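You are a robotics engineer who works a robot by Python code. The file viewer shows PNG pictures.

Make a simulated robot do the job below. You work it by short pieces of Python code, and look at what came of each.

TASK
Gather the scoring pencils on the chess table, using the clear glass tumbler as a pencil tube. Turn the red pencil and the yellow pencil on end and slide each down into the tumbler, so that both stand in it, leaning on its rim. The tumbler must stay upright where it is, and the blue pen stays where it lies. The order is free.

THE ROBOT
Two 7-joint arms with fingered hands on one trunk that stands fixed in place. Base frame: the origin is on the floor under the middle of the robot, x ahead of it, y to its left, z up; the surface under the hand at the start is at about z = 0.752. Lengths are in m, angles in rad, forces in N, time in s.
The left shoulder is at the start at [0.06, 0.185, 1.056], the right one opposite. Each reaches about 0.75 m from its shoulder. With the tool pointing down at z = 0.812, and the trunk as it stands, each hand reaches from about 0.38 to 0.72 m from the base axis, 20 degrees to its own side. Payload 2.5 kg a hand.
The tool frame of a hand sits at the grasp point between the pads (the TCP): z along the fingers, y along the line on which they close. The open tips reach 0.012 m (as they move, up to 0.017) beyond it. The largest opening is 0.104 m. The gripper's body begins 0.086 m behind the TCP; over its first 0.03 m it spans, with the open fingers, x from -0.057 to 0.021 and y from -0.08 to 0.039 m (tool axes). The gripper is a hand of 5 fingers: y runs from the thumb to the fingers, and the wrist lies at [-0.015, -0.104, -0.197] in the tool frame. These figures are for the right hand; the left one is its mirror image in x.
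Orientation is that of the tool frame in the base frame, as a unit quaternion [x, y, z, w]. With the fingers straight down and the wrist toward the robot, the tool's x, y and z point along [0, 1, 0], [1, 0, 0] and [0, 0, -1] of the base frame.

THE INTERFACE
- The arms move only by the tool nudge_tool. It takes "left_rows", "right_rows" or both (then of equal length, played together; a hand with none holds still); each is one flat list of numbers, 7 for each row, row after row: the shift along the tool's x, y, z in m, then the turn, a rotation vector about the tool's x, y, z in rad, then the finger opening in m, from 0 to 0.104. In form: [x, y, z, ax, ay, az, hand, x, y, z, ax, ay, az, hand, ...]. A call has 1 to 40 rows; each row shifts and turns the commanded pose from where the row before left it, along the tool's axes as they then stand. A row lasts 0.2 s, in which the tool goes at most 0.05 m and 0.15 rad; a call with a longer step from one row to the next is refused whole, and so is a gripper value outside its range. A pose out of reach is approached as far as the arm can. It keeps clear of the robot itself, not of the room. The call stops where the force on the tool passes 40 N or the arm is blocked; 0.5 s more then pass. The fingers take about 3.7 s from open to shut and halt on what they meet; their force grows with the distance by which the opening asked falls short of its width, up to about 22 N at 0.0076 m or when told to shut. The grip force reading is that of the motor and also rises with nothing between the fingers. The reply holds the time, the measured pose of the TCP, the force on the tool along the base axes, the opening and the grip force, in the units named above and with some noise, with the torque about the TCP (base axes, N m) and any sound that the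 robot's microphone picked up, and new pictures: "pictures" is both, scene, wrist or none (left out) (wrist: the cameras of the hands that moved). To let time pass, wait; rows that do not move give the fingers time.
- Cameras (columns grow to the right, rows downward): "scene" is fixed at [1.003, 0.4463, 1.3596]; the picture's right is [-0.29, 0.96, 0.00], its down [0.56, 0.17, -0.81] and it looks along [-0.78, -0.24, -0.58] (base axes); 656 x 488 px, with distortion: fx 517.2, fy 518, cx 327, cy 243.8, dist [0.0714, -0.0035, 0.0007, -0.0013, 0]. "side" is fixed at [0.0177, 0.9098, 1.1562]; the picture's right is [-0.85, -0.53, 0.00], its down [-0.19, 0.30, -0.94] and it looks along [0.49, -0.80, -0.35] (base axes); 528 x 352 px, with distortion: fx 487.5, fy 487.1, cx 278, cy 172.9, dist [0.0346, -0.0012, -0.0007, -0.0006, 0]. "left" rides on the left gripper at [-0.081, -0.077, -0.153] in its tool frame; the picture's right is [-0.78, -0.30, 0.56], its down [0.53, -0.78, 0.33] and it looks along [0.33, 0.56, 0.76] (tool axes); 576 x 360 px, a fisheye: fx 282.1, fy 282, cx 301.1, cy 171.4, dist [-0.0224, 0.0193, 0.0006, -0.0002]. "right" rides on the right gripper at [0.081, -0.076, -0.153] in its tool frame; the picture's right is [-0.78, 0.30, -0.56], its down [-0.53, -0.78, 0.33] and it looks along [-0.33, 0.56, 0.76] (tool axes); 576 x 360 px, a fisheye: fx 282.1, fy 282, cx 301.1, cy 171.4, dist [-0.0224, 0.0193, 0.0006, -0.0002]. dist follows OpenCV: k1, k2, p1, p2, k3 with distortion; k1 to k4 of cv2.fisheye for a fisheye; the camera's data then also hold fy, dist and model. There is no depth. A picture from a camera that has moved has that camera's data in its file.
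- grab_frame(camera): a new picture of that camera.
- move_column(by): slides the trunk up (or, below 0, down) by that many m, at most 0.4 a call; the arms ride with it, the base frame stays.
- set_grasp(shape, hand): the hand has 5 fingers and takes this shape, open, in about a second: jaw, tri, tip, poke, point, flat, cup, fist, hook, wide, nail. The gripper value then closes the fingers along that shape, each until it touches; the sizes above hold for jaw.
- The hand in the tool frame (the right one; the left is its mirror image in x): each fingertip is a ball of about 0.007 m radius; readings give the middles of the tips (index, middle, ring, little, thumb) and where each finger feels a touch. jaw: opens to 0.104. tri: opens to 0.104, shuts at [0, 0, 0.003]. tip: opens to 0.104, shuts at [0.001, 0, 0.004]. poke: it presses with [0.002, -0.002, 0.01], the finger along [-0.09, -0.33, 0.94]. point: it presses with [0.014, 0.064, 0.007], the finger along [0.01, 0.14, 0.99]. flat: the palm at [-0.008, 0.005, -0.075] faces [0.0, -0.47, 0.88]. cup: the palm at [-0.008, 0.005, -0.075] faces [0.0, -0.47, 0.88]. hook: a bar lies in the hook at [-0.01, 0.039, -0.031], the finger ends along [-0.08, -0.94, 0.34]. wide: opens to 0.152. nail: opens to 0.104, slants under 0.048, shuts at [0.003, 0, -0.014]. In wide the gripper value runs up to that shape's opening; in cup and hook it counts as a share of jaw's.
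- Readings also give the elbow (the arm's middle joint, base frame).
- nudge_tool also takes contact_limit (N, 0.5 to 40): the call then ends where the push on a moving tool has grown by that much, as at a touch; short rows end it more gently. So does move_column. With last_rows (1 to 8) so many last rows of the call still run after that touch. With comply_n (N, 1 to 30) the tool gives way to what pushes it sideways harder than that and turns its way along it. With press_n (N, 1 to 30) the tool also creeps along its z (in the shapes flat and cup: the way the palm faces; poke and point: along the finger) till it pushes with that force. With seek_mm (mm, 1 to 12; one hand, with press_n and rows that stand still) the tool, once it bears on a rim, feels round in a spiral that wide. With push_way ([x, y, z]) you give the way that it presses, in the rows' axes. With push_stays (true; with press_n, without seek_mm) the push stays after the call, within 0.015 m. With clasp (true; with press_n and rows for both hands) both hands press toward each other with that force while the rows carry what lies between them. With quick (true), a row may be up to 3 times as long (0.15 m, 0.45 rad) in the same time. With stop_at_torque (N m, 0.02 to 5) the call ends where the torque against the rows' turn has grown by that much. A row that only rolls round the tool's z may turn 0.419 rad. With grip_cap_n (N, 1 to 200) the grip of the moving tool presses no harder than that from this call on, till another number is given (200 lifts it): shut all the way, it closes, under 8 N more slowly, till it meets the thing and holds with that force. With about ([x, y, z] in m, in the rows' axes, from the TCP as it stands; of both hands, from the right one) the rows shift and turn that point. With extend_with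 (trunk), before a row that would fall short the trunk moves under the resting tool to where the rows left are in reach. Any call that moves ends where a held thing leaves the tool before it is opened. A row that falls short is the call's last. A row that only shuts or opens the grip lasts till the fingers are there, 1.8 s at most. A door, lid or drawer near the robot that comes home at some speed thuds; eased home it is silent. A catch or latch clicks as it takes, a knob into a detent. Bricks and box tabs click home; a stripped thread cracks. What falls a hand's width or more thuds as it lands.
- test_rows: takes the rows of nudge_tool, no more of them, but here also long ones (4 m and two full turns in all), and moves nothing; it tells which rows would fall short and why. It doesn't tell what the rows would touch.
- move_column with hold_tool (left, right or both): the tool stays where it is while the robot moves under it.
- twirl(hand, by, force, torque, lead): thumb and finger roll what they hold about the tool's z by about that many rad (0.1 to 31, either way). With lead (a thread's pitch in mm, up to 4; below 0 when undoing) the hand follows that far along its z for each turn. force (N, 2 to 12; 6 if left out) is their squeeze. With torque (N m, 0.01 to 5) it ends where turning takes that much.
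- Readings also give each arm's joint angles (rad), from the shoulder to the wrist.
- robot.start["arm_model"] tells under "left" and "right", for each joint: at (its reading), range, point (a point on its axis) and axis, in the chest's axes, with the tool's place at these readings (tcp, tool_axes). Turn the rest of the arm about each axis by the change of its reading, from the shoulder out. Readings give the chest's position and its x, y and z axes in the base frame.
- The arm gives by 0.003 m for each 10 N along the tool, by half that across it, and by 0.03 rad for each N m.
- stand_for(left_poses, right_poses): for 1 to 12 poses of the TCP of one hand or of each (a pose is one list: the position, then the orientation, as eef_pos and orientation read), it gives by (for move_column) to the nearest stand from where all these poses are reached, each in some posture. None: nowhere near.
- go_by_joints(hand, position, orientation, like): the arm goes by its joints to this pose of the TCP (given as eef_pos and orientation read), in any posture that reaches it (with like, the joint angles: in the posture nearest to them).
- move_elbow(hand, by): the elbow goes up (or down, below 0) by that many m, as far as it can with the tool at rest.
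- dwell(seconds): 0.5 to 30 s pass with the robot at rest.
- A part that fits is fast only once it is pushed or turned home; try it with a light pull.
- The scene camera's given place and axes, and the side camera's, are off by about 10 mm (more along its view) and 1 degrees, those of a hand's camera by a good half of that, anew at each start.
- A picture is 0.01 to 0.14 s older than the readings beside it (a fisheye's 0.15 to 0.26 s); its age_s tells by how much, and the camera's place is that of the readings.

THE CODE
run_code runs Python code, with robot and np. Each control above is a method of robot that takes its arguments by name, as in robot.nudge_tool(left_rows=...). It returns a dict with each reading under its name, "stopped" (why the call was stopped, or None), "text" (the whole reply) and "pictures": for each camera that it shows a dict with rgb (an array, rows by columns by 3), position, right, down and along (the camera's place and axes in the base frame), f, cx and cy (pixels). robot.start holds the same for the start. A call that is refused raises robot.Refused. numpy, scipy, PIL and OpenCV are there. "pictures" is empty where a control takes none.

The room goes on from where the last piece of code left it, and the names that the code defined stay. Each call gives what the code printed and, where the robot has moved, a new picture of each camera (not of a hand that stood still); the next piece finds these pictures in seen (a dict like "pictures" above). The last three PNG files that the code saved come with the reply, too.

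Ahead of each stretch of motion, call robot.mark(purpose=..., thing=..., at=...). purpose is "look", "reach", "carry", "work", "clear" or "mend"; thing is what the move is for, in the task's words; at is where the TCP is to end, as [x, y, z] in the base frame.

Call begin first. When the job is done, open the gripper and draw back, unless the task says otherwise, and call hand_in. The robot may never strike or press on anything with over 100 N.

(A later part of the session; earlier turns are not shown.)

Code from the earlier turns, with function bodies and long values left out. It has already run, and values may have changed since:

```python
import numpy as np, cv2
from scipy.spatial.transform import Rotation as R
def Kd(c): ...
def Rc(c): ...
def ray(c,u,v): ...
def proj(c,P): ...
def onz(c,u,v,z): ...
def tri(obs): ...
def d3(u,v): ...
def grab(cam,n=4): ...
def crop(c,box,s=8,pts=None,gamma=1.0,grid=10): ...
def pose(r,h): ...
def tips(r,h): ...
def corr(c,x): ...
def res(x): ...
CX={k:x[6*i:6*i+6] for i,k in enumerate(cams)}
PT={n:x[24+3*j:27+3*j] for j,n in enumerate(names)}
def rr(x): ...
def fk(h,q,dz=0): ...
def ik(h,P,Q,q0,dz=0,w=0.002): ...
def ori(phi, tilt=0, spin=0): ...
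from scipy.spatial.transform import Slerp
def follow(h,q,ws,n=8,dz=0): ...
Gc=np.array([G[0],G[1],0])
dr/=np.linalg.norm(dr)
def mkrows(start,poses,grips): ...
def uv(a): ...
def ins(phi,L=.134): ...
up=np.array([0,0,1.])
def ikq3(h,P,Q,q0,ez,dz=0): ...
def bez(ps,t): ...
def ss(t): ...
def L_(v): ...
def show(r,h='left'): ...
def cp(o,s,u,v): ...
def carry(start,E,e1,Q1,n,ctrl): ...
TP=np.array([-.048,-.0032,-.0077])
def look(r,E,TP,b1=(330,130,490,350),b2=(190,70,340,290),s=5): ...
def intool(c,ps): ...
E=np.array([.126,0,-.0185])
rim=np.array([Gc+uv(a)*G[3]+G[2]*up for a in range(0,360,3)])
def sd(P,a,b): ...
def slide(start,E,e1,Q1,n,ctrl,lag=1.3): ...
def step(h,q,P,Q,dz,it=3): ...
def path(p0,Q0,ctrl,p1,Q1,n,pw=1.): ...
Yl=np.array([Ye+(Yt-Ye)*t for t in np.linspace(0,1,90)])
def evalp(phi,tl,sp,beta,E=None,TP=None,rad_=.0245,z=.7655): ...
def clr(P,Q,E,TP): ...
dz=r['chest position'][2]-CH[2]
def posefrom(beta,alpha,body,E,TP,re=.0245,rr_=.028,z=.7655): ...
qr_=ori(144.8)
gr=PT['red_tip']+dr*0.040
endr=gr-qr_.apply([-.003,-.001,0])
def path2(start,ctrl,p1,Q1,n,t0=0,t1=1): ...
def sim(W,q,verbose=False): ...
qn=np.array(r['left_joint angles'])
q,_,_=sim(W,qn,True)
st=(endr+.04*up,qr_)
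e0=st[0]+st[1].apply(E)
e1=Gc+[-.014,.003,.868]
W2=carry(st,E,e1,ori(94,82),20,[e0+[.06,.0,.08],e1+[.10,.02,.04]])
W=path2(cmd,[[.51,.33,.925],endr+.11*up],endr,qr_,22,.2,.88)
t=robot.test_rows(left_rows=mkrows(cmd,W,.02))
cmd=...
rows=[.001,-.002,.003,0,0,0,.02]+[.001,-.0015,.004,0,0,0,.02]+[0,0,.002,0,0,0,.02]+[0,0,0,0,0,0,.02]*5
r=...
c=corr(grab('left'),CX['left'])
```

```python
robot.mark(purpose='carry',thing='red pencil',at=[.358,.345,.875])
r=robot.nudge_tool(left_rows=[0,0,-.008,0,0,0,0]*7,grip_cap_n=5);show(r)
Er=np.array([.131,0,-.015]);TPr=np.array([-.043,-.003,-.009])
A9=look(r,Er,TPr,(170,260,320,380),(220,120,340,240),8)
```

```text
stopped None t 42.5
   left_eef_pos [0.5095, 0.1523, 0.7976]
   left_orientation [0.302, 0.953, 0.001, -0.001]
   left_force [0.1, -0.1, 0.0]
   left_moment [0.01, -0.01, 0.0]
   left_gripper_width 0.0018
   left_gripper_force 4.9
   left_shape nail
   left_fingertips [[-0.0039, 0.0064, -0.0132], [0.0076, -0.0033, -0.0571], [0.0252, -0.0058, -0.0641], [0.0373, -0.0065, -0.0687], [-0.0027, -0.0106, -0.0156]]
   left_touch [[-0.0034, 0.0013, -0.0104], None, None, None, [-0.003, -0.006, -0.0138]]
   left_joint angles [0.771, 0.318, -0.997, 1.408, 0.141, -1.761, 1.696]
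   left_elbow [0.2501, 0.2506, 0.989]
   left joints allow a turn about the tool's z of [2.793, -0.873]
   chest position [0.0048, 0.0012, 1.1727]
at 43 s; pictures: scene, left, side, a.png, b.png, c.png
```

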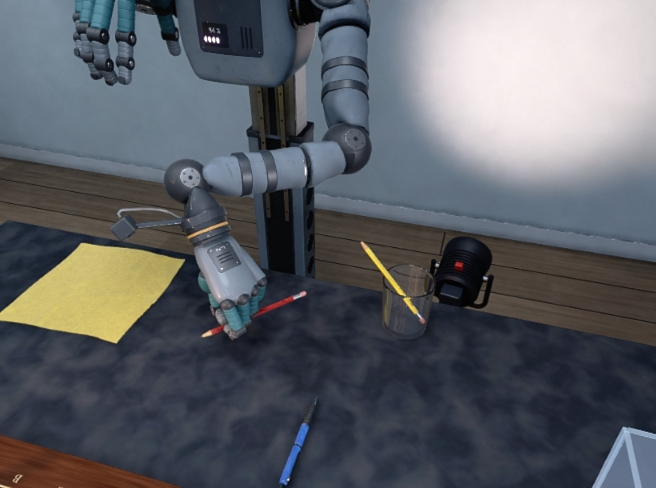

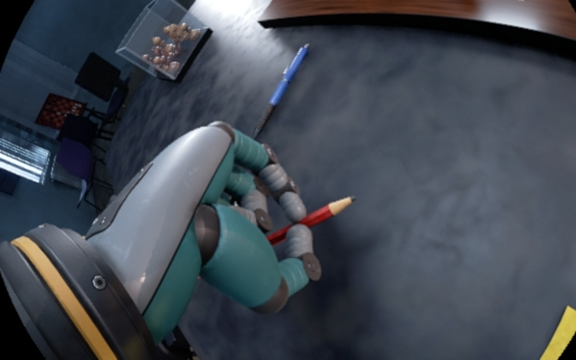

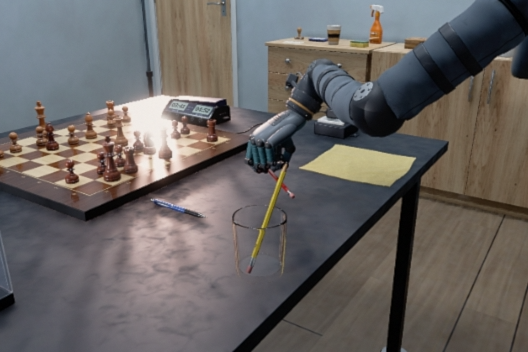

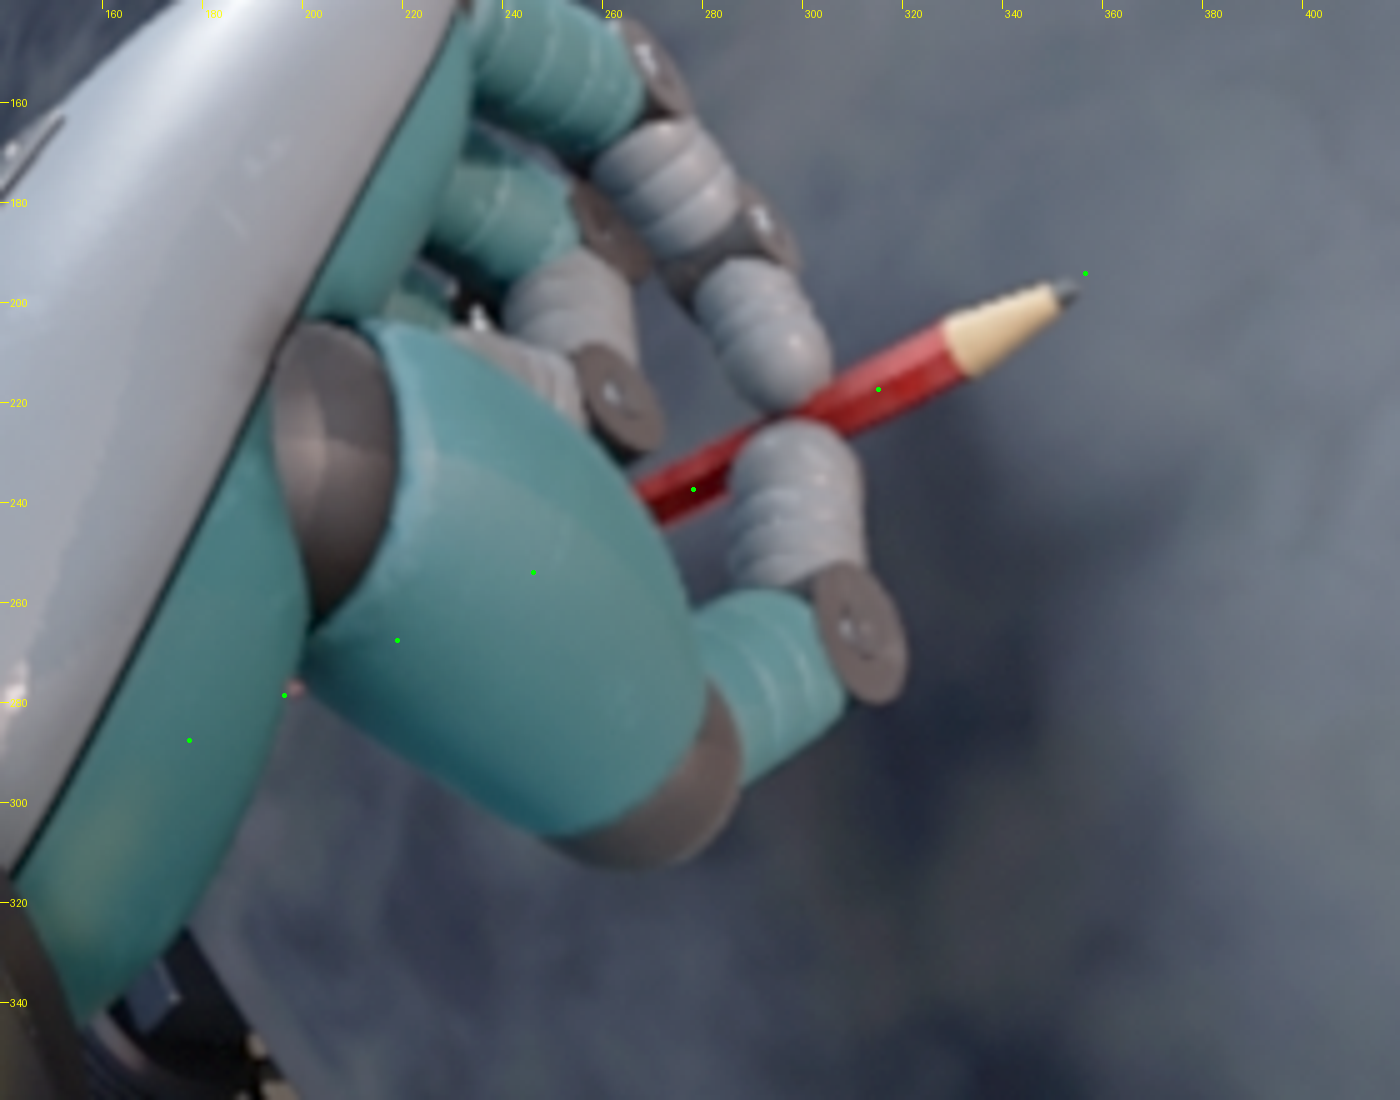

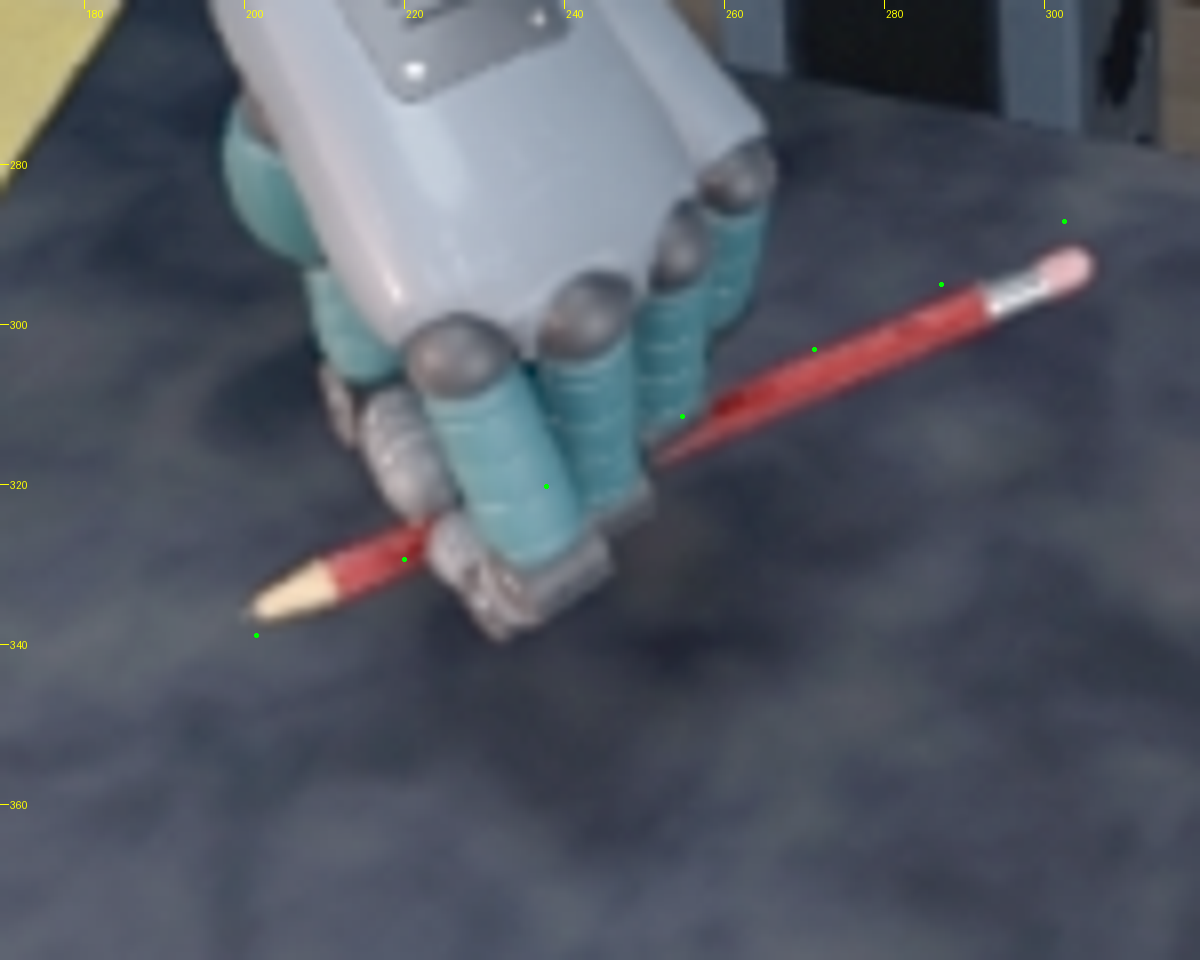

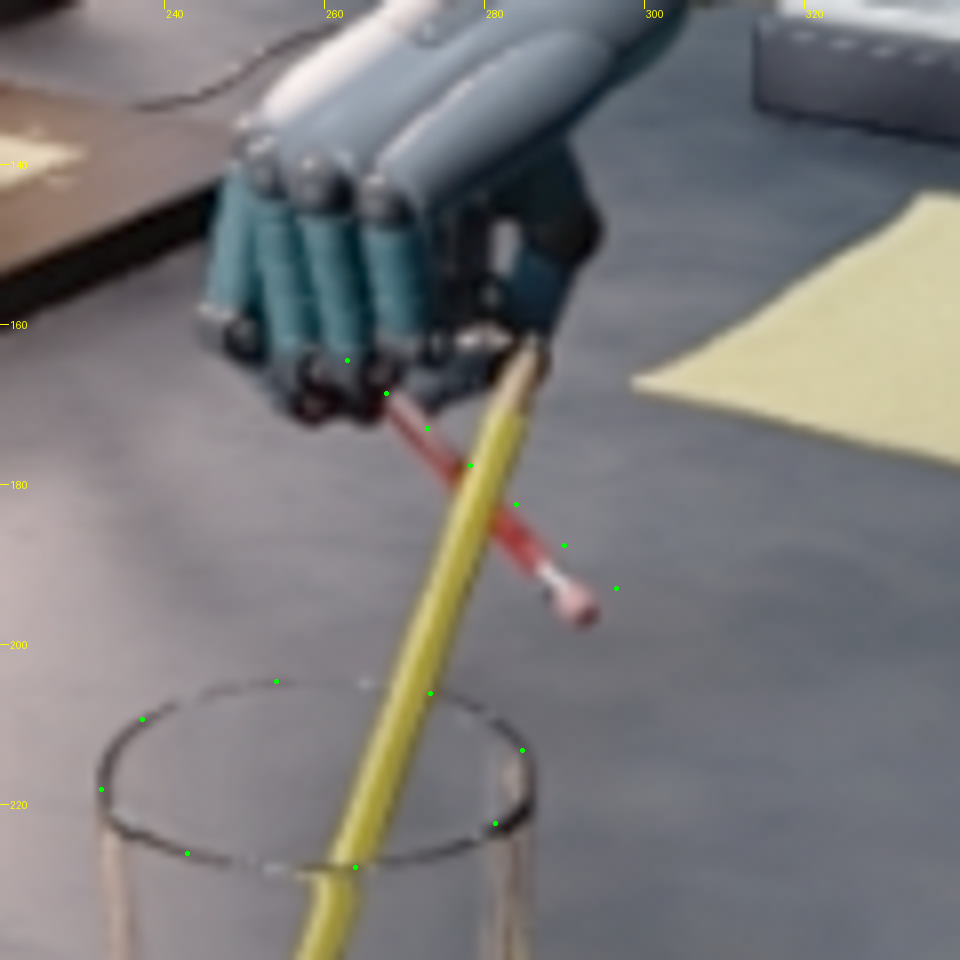

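```python
p,Q=pose(r,'left')
er=tri([(A9['scene'],*cp((170,260),8,1088,262)),(A9['side'],*cp((220,120),8,586,615))])
tp=tri([(A9['scene'],*cp((170,260),8,238,614)),(A9['left'],*cp((140,140),5,1084,286))])
Er=Q.inv().apply(er-p);TPr=Q.inv().apply(tp-p);print(Er,TPr,np.linalg.norm(er-tp))
qn=np.array(r['left_joint angles'])
for body in (95,105,115):
    Pf,Qf=posefrom(125,-120,body,Er,TPr,re=.026,rr_=.029);print(body,Pf,clr(Pf,Qf,Er,TPr))
    e1=Gc+[-.015,.003,.868]
    d=np.array([0,np.cos(np.radians(80)),-np.sin(np.radians(80))]);b=uv(body);b=b-up*(b@d)/d[2];b/=np.linalg.norm(b)
    Q1=R.align_vectors([d,b],[(Er-TPr)/np.linalg.norm(Er-TPr),[0,0,-1.]],weights=[1e4,1])[0]
    W2=carry((p,Q),Er,e1,Q1,21,[er+[.07,.0,.08],e1+[.11,.02,.04]])
    print(sim(W2+[(Pf,Qf)],qn,body==105))
    print(np.array([clr(P_,Q_,Er,TPr) for P_,Q_ in W2]).min(0))
    print(robot.test_rows(left_rows=mkrows((p,Q),W2+[(Pf,Qf)],0))['text'][:200])
    if body==105: Wc=W2
rows=np.array(mkrows((p,Q),Wc,0)).reshape(-1,7);print(np.linalg.norm(rows[:,:3],axis=1).max(),np.linalg.norm(rows[:,3:6],axis=1).max())
```

```text
[ 0.1311  0.0075 -0.0098] [-0.0438 -0.0062 -0.0128] 0.17546758244295355
95 [0.3616 0.3334 0.8721] [0.0156 0.0151 0.0032 0.0072]
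(array([-0.3432,  0.7796,  0.4901,  1.4788,  1.9359, -1.1817, -0.185 ]), np.float64(5.997767632399404e-10), np.float64(-0.0023391152748112806))
[0.1032 0.0982 0.0285 0.0379]
every row is in reach
left fingertips at the last pose, as now bent (base frame): [[0.366, 0.343, 0.884], [0.353, 0.385, 0.897], [0.349, 0.4, 0.886], [0.347, 0.41, 0.879], [0.349, 0.344, 0.885]]
105 [0.3633 0.334  0.8725] [0.0134 0.0177 0.0032 0.0072]
[0.513 0.151 0.807] [ 0.78  0.33 -0.98  1.42  0.16 -1.74  1.69] 0.0 [0.25 0.26 0.99] [0.44 0.08 1.  ] 0.105
[0.518 0.15  0.819] [ 0.78  0.35 -0.95  1.47  0.18 -1.73  1.67] 0.0 [0.25 0.26 1.  ] [0.44 0.09 1.02] 0.104
[0.522 0.151 0.834] [ 0.78  0.39 -0.92  1.53  0.21 -1.71  1.66] 0.0 [0.25 0.27 1.  ] [0.43 0.1  1.03] 0.103
[0.527 0.154 0.85 ] [ 0.78  0.44 -0.88  1.59  0.24 -1.69  1.65] 0.0 [0.25 0.29 1.  ] [0.43 0.11 1.05] 0.104
[0.53  0.159 0.868] [ 0.77  0.49 -0.83  1.66  0.29 -1.65  1.63] 0.0 [0.24 0.3  1.01] [0.42 0.13 1.06] 0.105
[0.532 0.167 0.886] [ 0.75  0.56 -0.77  1.73  0.35 -1.6   1.61] 0.0 [0.23 0.32 1.01] [0.42 0.16 1.08] 0.109
[0.532 0.178 0.903] [ 0.72  0.64 -0.7   1.8   0.43 -1.54  1.58] 0.0 [0.22 0.34 1.01] [0.41 0.18 1.09] 0.115
[0.53  0.192 0.921] [ 0.67  0.72 -0.62  1.85  0.52 -1.46  1.55] 0.0 [0.2  0.36 1.02] [0.4  0.21 1.1 ] 0.118
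[0.526 0.208 0.937] [ 0.61  0.82 -0.52  1.9   0.63 -1.35  1.52] 0.0 [0.18 0.38 1.02] [0.39 0.25 1.11] 0.11
[0.519 0.226 0.952] [ 0.52  0.92 -0.42  1.93  0.76 -1.22  1.47] 0.0 [0.16 0.4  1.03] [0.37 0.28 1.11] 0.102
[0.509 0.244 0.965] [ 0.4   1.04 -0.31  1.94  0.92 -1.07  1.41] 0.0 [0.13 0.42 1.05] [0.36 0.32 1.12] 0.095
[0.498 0.264 0.976] [ 0.23  1.16 -0.18  1.93  1.1  -0.88  1.32] 0.0 [0.11 0.43 1.07] [0.34 0.35 1.11] 0.09
[0.484 0.282 0.985] [-0.02  1.28  0.    1.9   1.35 -0.69  1.17] 0.0 [0.08 0.44 1.09] [0.33 0.38 1.11] 0.086
[0.469 0.3   0.992] [-0.35  1.31  0.29  1.86  1.65 -0.58  0.9 ] 0.0 [0.06 0.45 1.1 ] [0.31 0.41 1.1 ] 0.082
[0.452 0.315 0.996] [-0.41  1.16  0.45  1.82  1.81 -0.7   0.66] 0.0 [0.04 0.44 1.07] [0.29 0.44 1.09] 0.08
[0.435 0.328 0.999] [-0.42  1.04  0.54  1.77  1.92 -0.81  0.49] 0.0 [0.02 0.42 1.05] [0.28 0.46 1.08] 0.08
[0.418 0.339 1.   ] [-0.43  0.96  0.61  1.72  2.01 -0.91  0.37] 0.0 [0.01 0.41 1.03] [0.26 0.48 1.07] 0.08
[0.401 0.347 1.   ] [-0.43  0.9   0.66  1.68  2.08 -1.    0.27] 0.0 [0.01 0.4  1.02] [0.24 0.5  1.05] 0.08
[0.386 0.353 0.998] [-0.44  0.85  0.7   1.64  2.14 -1.08  0.2 ] 0.0 [0.   0.4  1.01] [0.23 0.51 1.04] 0.081
[0.373 0.357 0.997] [-0.44  0.81  0.73  1.61  2.18 -1.14  0.15] 0.0 [-0.    0.39  1.01] [0.22 0.52 1.03] 0.082
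[0.363 0.359 0.995] [-0.45  0.78  0.75  1.58  2.21 -1.18  0.12] 0.0 [-0.01  0.39  1.  ] [0.21 0.52 1.02] 0.083
[0.363 0.334 0.872] [-0.44  0.69  0.56  1.59  1.93 -1.04 -0.19] 0.0 [-0.01  0.36  0.98] [0.22 0.48 0.96] -0.005
(array([-0.4398,  0.6854,  0.5613,  1.586 ,  1.9308, -1.0405, -0.1942]), np.float64(2.197750742156418e-09), np.float64(-0.004943356171474705))
[0.103  0.0994 0.0285 0.0379]
every row is in reach
left fingertips at the last pose, as now bent (base frame): [[0.366, 0.344, 0.884], [0.346, 0.384, 0.896], [0.341, 0.398, 0.885], [0.338, 0.408, 0.877], [0.349, 0.343, 0.884]]
115 [0.365  0.3348 0.873 ] [0.0102 0.0185 0.0032 0.0072]
(array([-0.5356,  0.6144,  0.5773,  1.6787,  1.9779, -0.8576, -0.2447]), np.float64(8.843688285850035e-08), np.float64(-0.007475238627661467))
[0.1026 0.0976 0.0285 0.0379]
every row is in reach
left fingertips at the last pose, as now bent (base frame): [[0.365, 0.345, 0.885], [0.34, 0.382, 0.895], [0.334, 0.395, 0.884], [0.33, 0.405, 0.876], [0.349, 0.341, 0.884]]
0.02500723569808067 0.09366285849211492
at 43 s; pictures: scene, side
```

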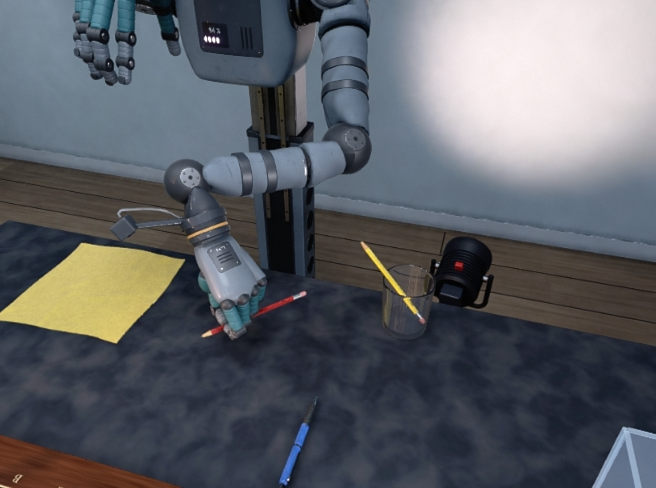

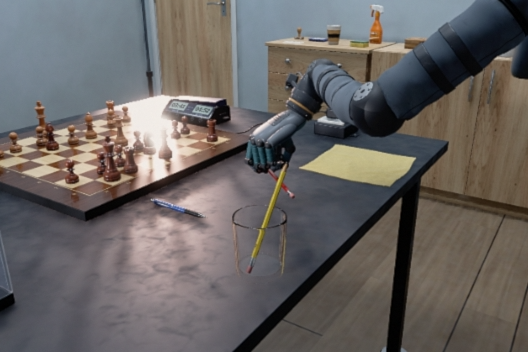

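```python
robot.mark(purpose='carry',thing='red pencil',at=[.363,.334,.872])
r=robot.nudge_tool(left_rows=mkrows((p,Q),Wc,0),grip_cap_n=5);show(r);cmd=Wc[-1];print(cmd[0],cmd[1].as_quat())
A10=look(r,Er,TPr,(340,140,470,345),(200,65,330,285),7)
```

```text
stopped None t 47.8
   left_eef_pos [0.3638, 0.3578, 0.9973]
   left_orientation [0.458, 0.618, -0.395, 0.502]
   left_force [0.1, -0.7, 0.0]
   left_moment [-0.07, -0.02, -0.03]
   left_gripper_width 0.0018
   left_gripper_force 5.0
   left_shape nail
   left_fingertips [[-0.005, 0.006, -0.0147], [0.0076, -0.0033, -0.0571], [0.0252, -0.0058, -0.0641], [0.0373, -0.0065, -0.0687], [-0.0034, -0.0119, -0.0144]]
   left_touch [[-0.0003, 0.0003, -0.01], None, None, None, [-0.0022, -0.0072, -0.0114]]
   left_joint angles [-0.408, 0.731, 0.787, 1.611, 2.136, -1.227, 0.166]
   left_elbow [-0.0019, 0.3761, 0.9921]
   left joints allow a turn about the tool's z of [1.396, -2.269]
   chest position [0.0027, 0.0025, 1.1717]
[0.363  0.3588 0.9953] [ 0.4581  0.6184 -0.3968  0.5003]
at 48 s; pictures: scene, left, side, a.png, b.png, c.png
```

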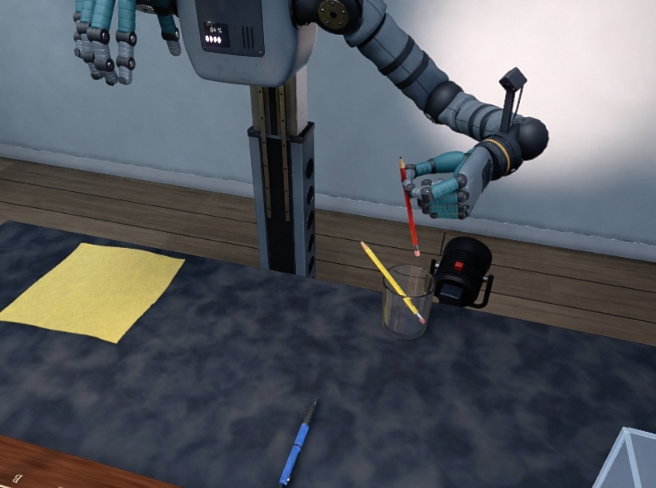

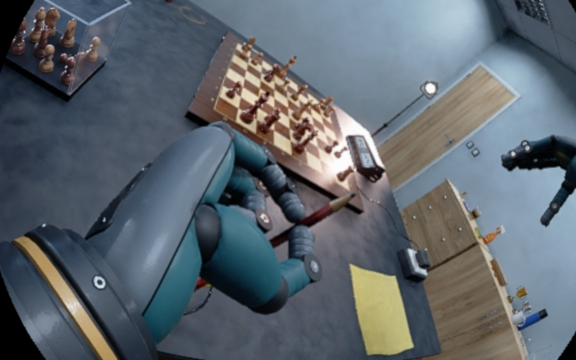

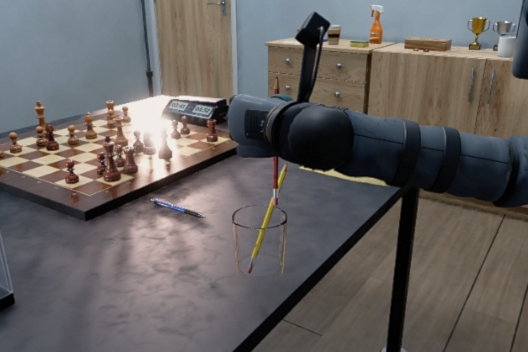

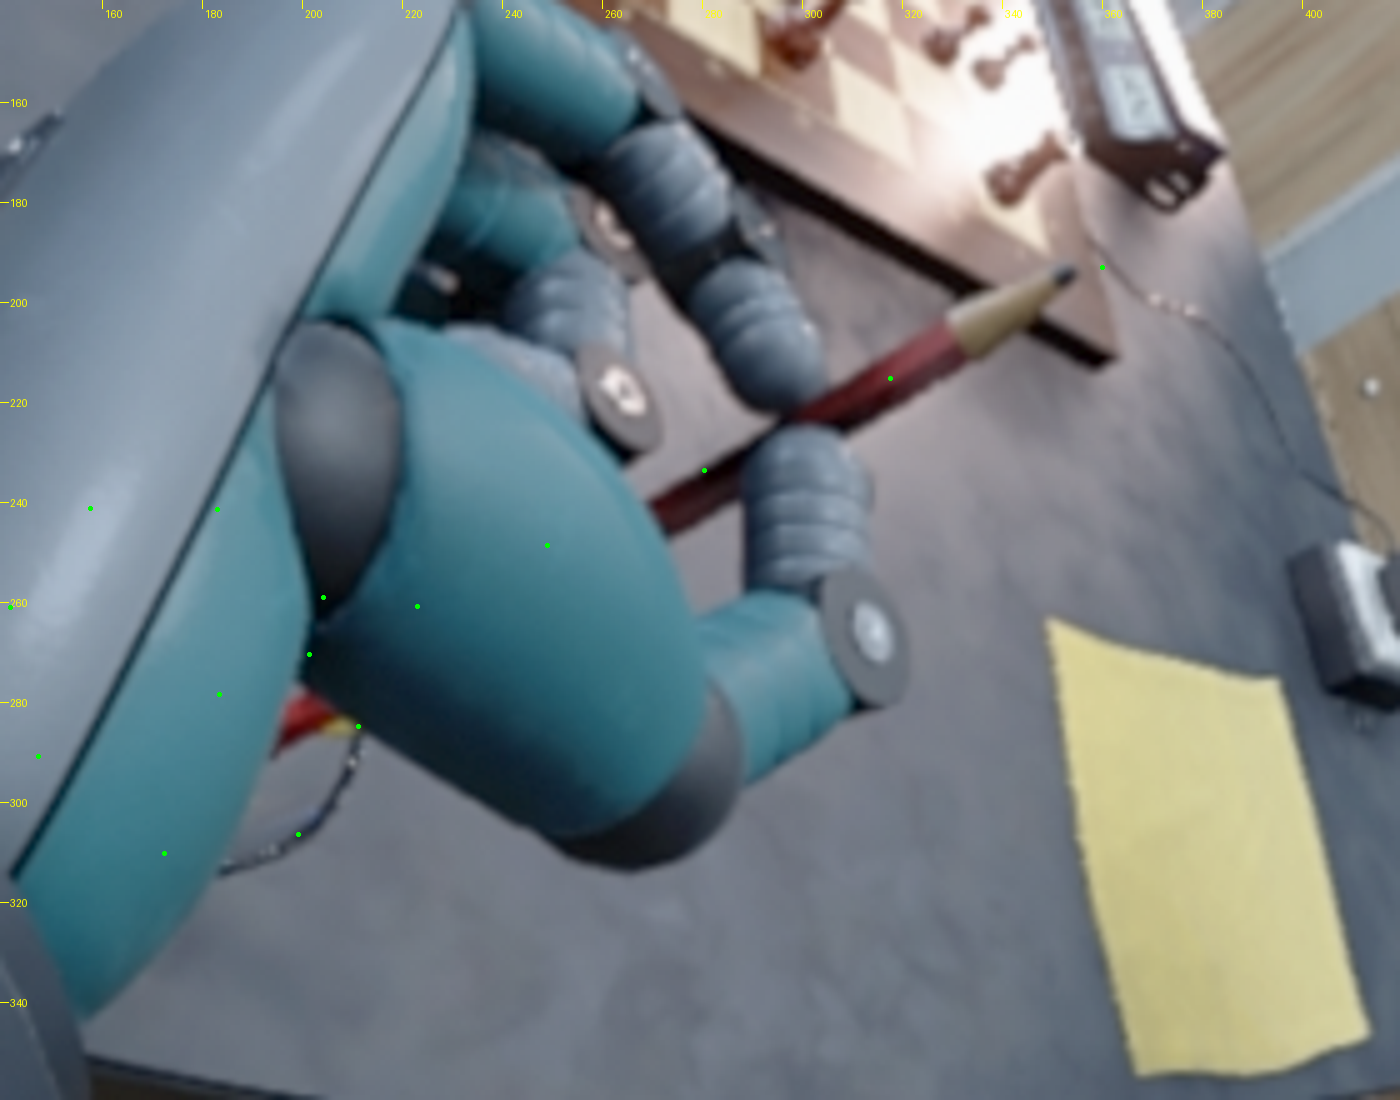

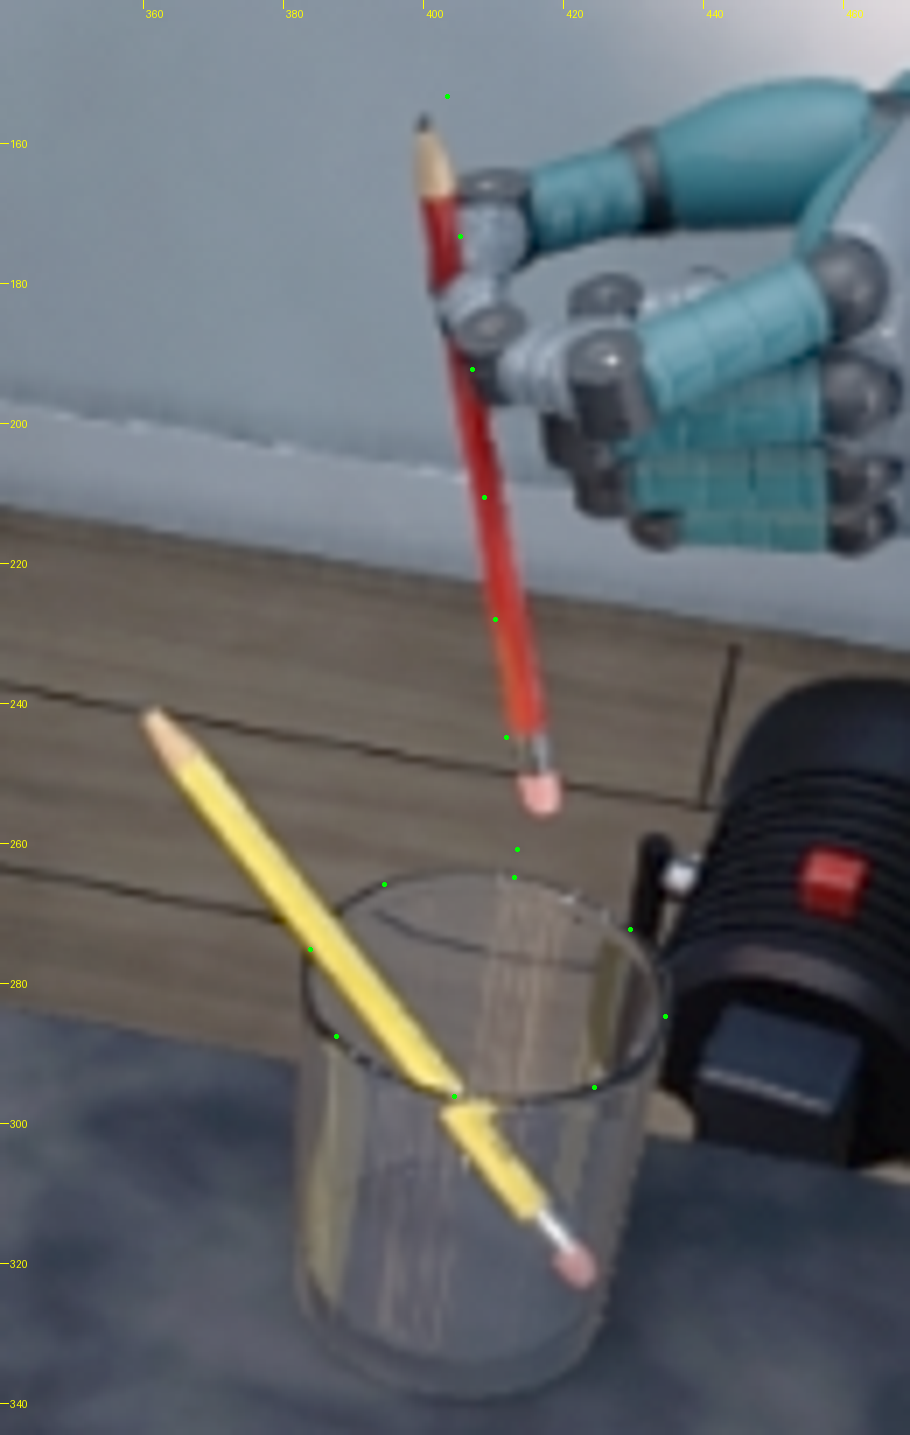

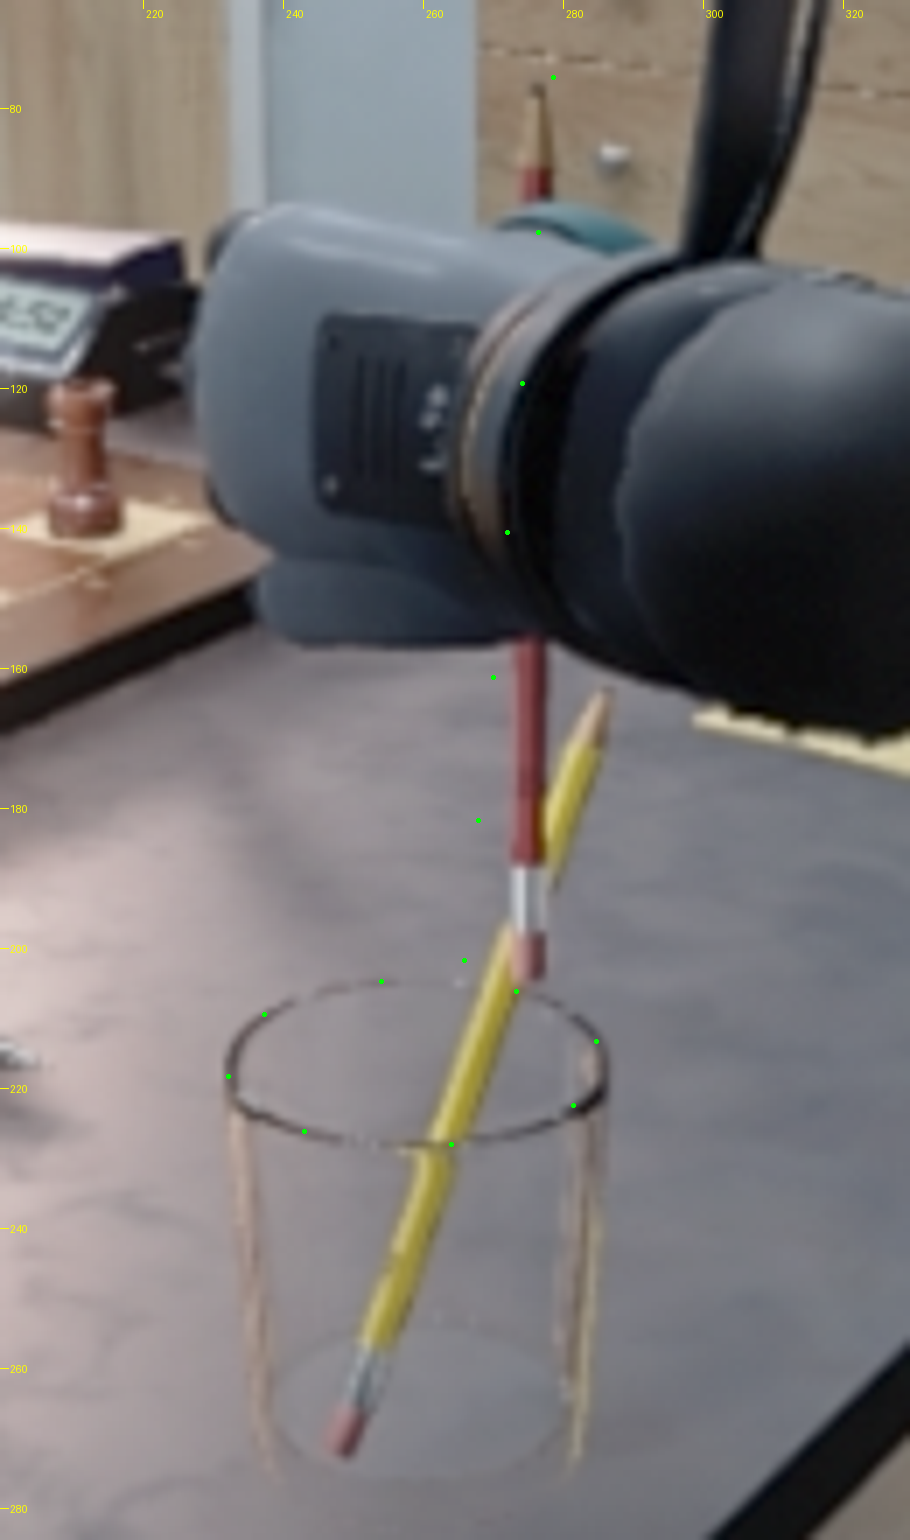

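```python
p,Q=pose(r,'left')
er=tri([(A10['scene'],*cp((340,140),7,543,806)),(A10['side'],*cp((200,65),7,527,977))])
tp=tri([(A10['scene'],*cp((340,140),7,423,112)),(A10['side'],*cp((200,65),7,539,82))])
Er=Q.inv().apply(er-p);TPr=Q.inv().apply(tp-p);print(Er,TPr,np.linalg.norm(er-tp),er-Gc)
Pf,Qf=posefrom(125,-120,102,Er,TPr,re=.026,rr_=.029);print(Pf,clr(Pf,Qf,Er,TPr))
ef=Pf+Qf.apply(Er);dpen=Qf.apply(Er-TPr);dpen/=np.linalg.norm(dpen)
em=ef-dpen*.022
Qm=Slerp([0,1],R.concatenate([Q,Qf]))(.85)
W=slide((p,Q),Er,em,Qm,11,[Gc+[-.015,.005,.85]])
cl=np.array([clr(P_,Q_,Er,TPr) for P_,Q_ in W]);print(np.c_[np.array([P_+Q_.apply(Er)-Gc for P_,Q_ in W]),cl])
t=robot.test_rows(left_rows=mkrows((p,Q),W+[(Pf,Qf)],0));print(t['text'][:100])
if cl.min()>.003 and 'every row' in t['text']:
    robot.mark(purpose='carry',thing='red pencil',at=L_(Pf))
    r=robot.nudge_tool(left_rows=mkrows((p,Q),W,0),grip_cap_n=5);show(r);cmd=W[-1];print(cmd[0],cmd[1].as_quat())
    A11=look(r,Er,TPr,(340,200,480,345),(200,140,340,285),8)
```

```text
[ 0.1318 -0.0075 -0.0168] [-0.0433 -0.002  -0.0077] 0.17533396851665373 [-0.03    0.0047  0.8711]
[0.363  0.3348 0.8747] [0.014  0.0191 0.0032 0.0072]
[[-0.0294  0.0047  0.8701  0.1042  0.1003  0.0227  0.0468]
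 [-0.0275  0.0048  0.8671  0.1016  0.0977  0.0206  0.0443]
 [-0.025   0.005   0.8619  0.0972  0.0932  0.0173  0.0404]
 [-0.0223  0.0053  0.8544  0.0907  0.0867  0.0138  0.0353]
 [-0.0198  0.0058  0.8446  0.0823  0.0754  0.0126  0.0291]
 [-0.0177  0.0066  0.8328  0.0723  0.0625  0.0159  0.0224]
 [-0.0163  0.0074  0.8198  0.0615  0.0493  0.0184  0.0159]
 [-0.0154  0.0084  0.8069  0.0512  0.038   0.0169  0.0106]
 [-0.015   0.0092  0.7955  0.0425  0.0299  0.0126  0.0077]
 [-0.0148  0.0098  0.7874  0.0359  0.025   0.0086  0.0069]
 [-0.0148  0.01    0.7844  0.0329  0.0235  0.0069  0.0068]]
every row is in reach
left fingertips at the last pose, as now bent (base frame): [[0.364, 0.347, 0.
stopped None t 50.3
   left_eef_pos [0.3631, 0.3295, 0.8974]
   left_orientation [0.564, 0.625, -0.316, 0.438]
   left_force [-0.5, 0.3, -0.6]
   left_moment [-0.02, -0.01, 0.0]
   left_gripper_width 0.0023
   left_gripper_force 4.8
   left_shape nail
   left_fingertips [[-0.005, 0.006, -0.0147], [0.0076, -0.0033, -0.0571], [0.0252, -0.0058, -0.0641], [0.0373, -0.0065, -0.0687], [-0.0034, -0.0119, -0.0144]]
   left_touch [[-0.0022, -0.0002, -0.0104], None, None, None, [-0.0024, -0.0059, -0.0115]]
   left_joint angles [-0.346, 0.646, 0.606, 1.52, 1.991, -1.21, -0.239]
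   left_elbow [0.0067, 0.3573, 0.9702]
   left joints allow a turn about the tool's z of [1.047, -2.443]
   chest position [0.0028, 0.0023, 1.1718]
[0.3657 0.329  0.897 ] [ 0.5642  0.6256 -0.316   0.4364]
at 50 s; pictures: scene, left, side, a.png, b.png, c.png
```

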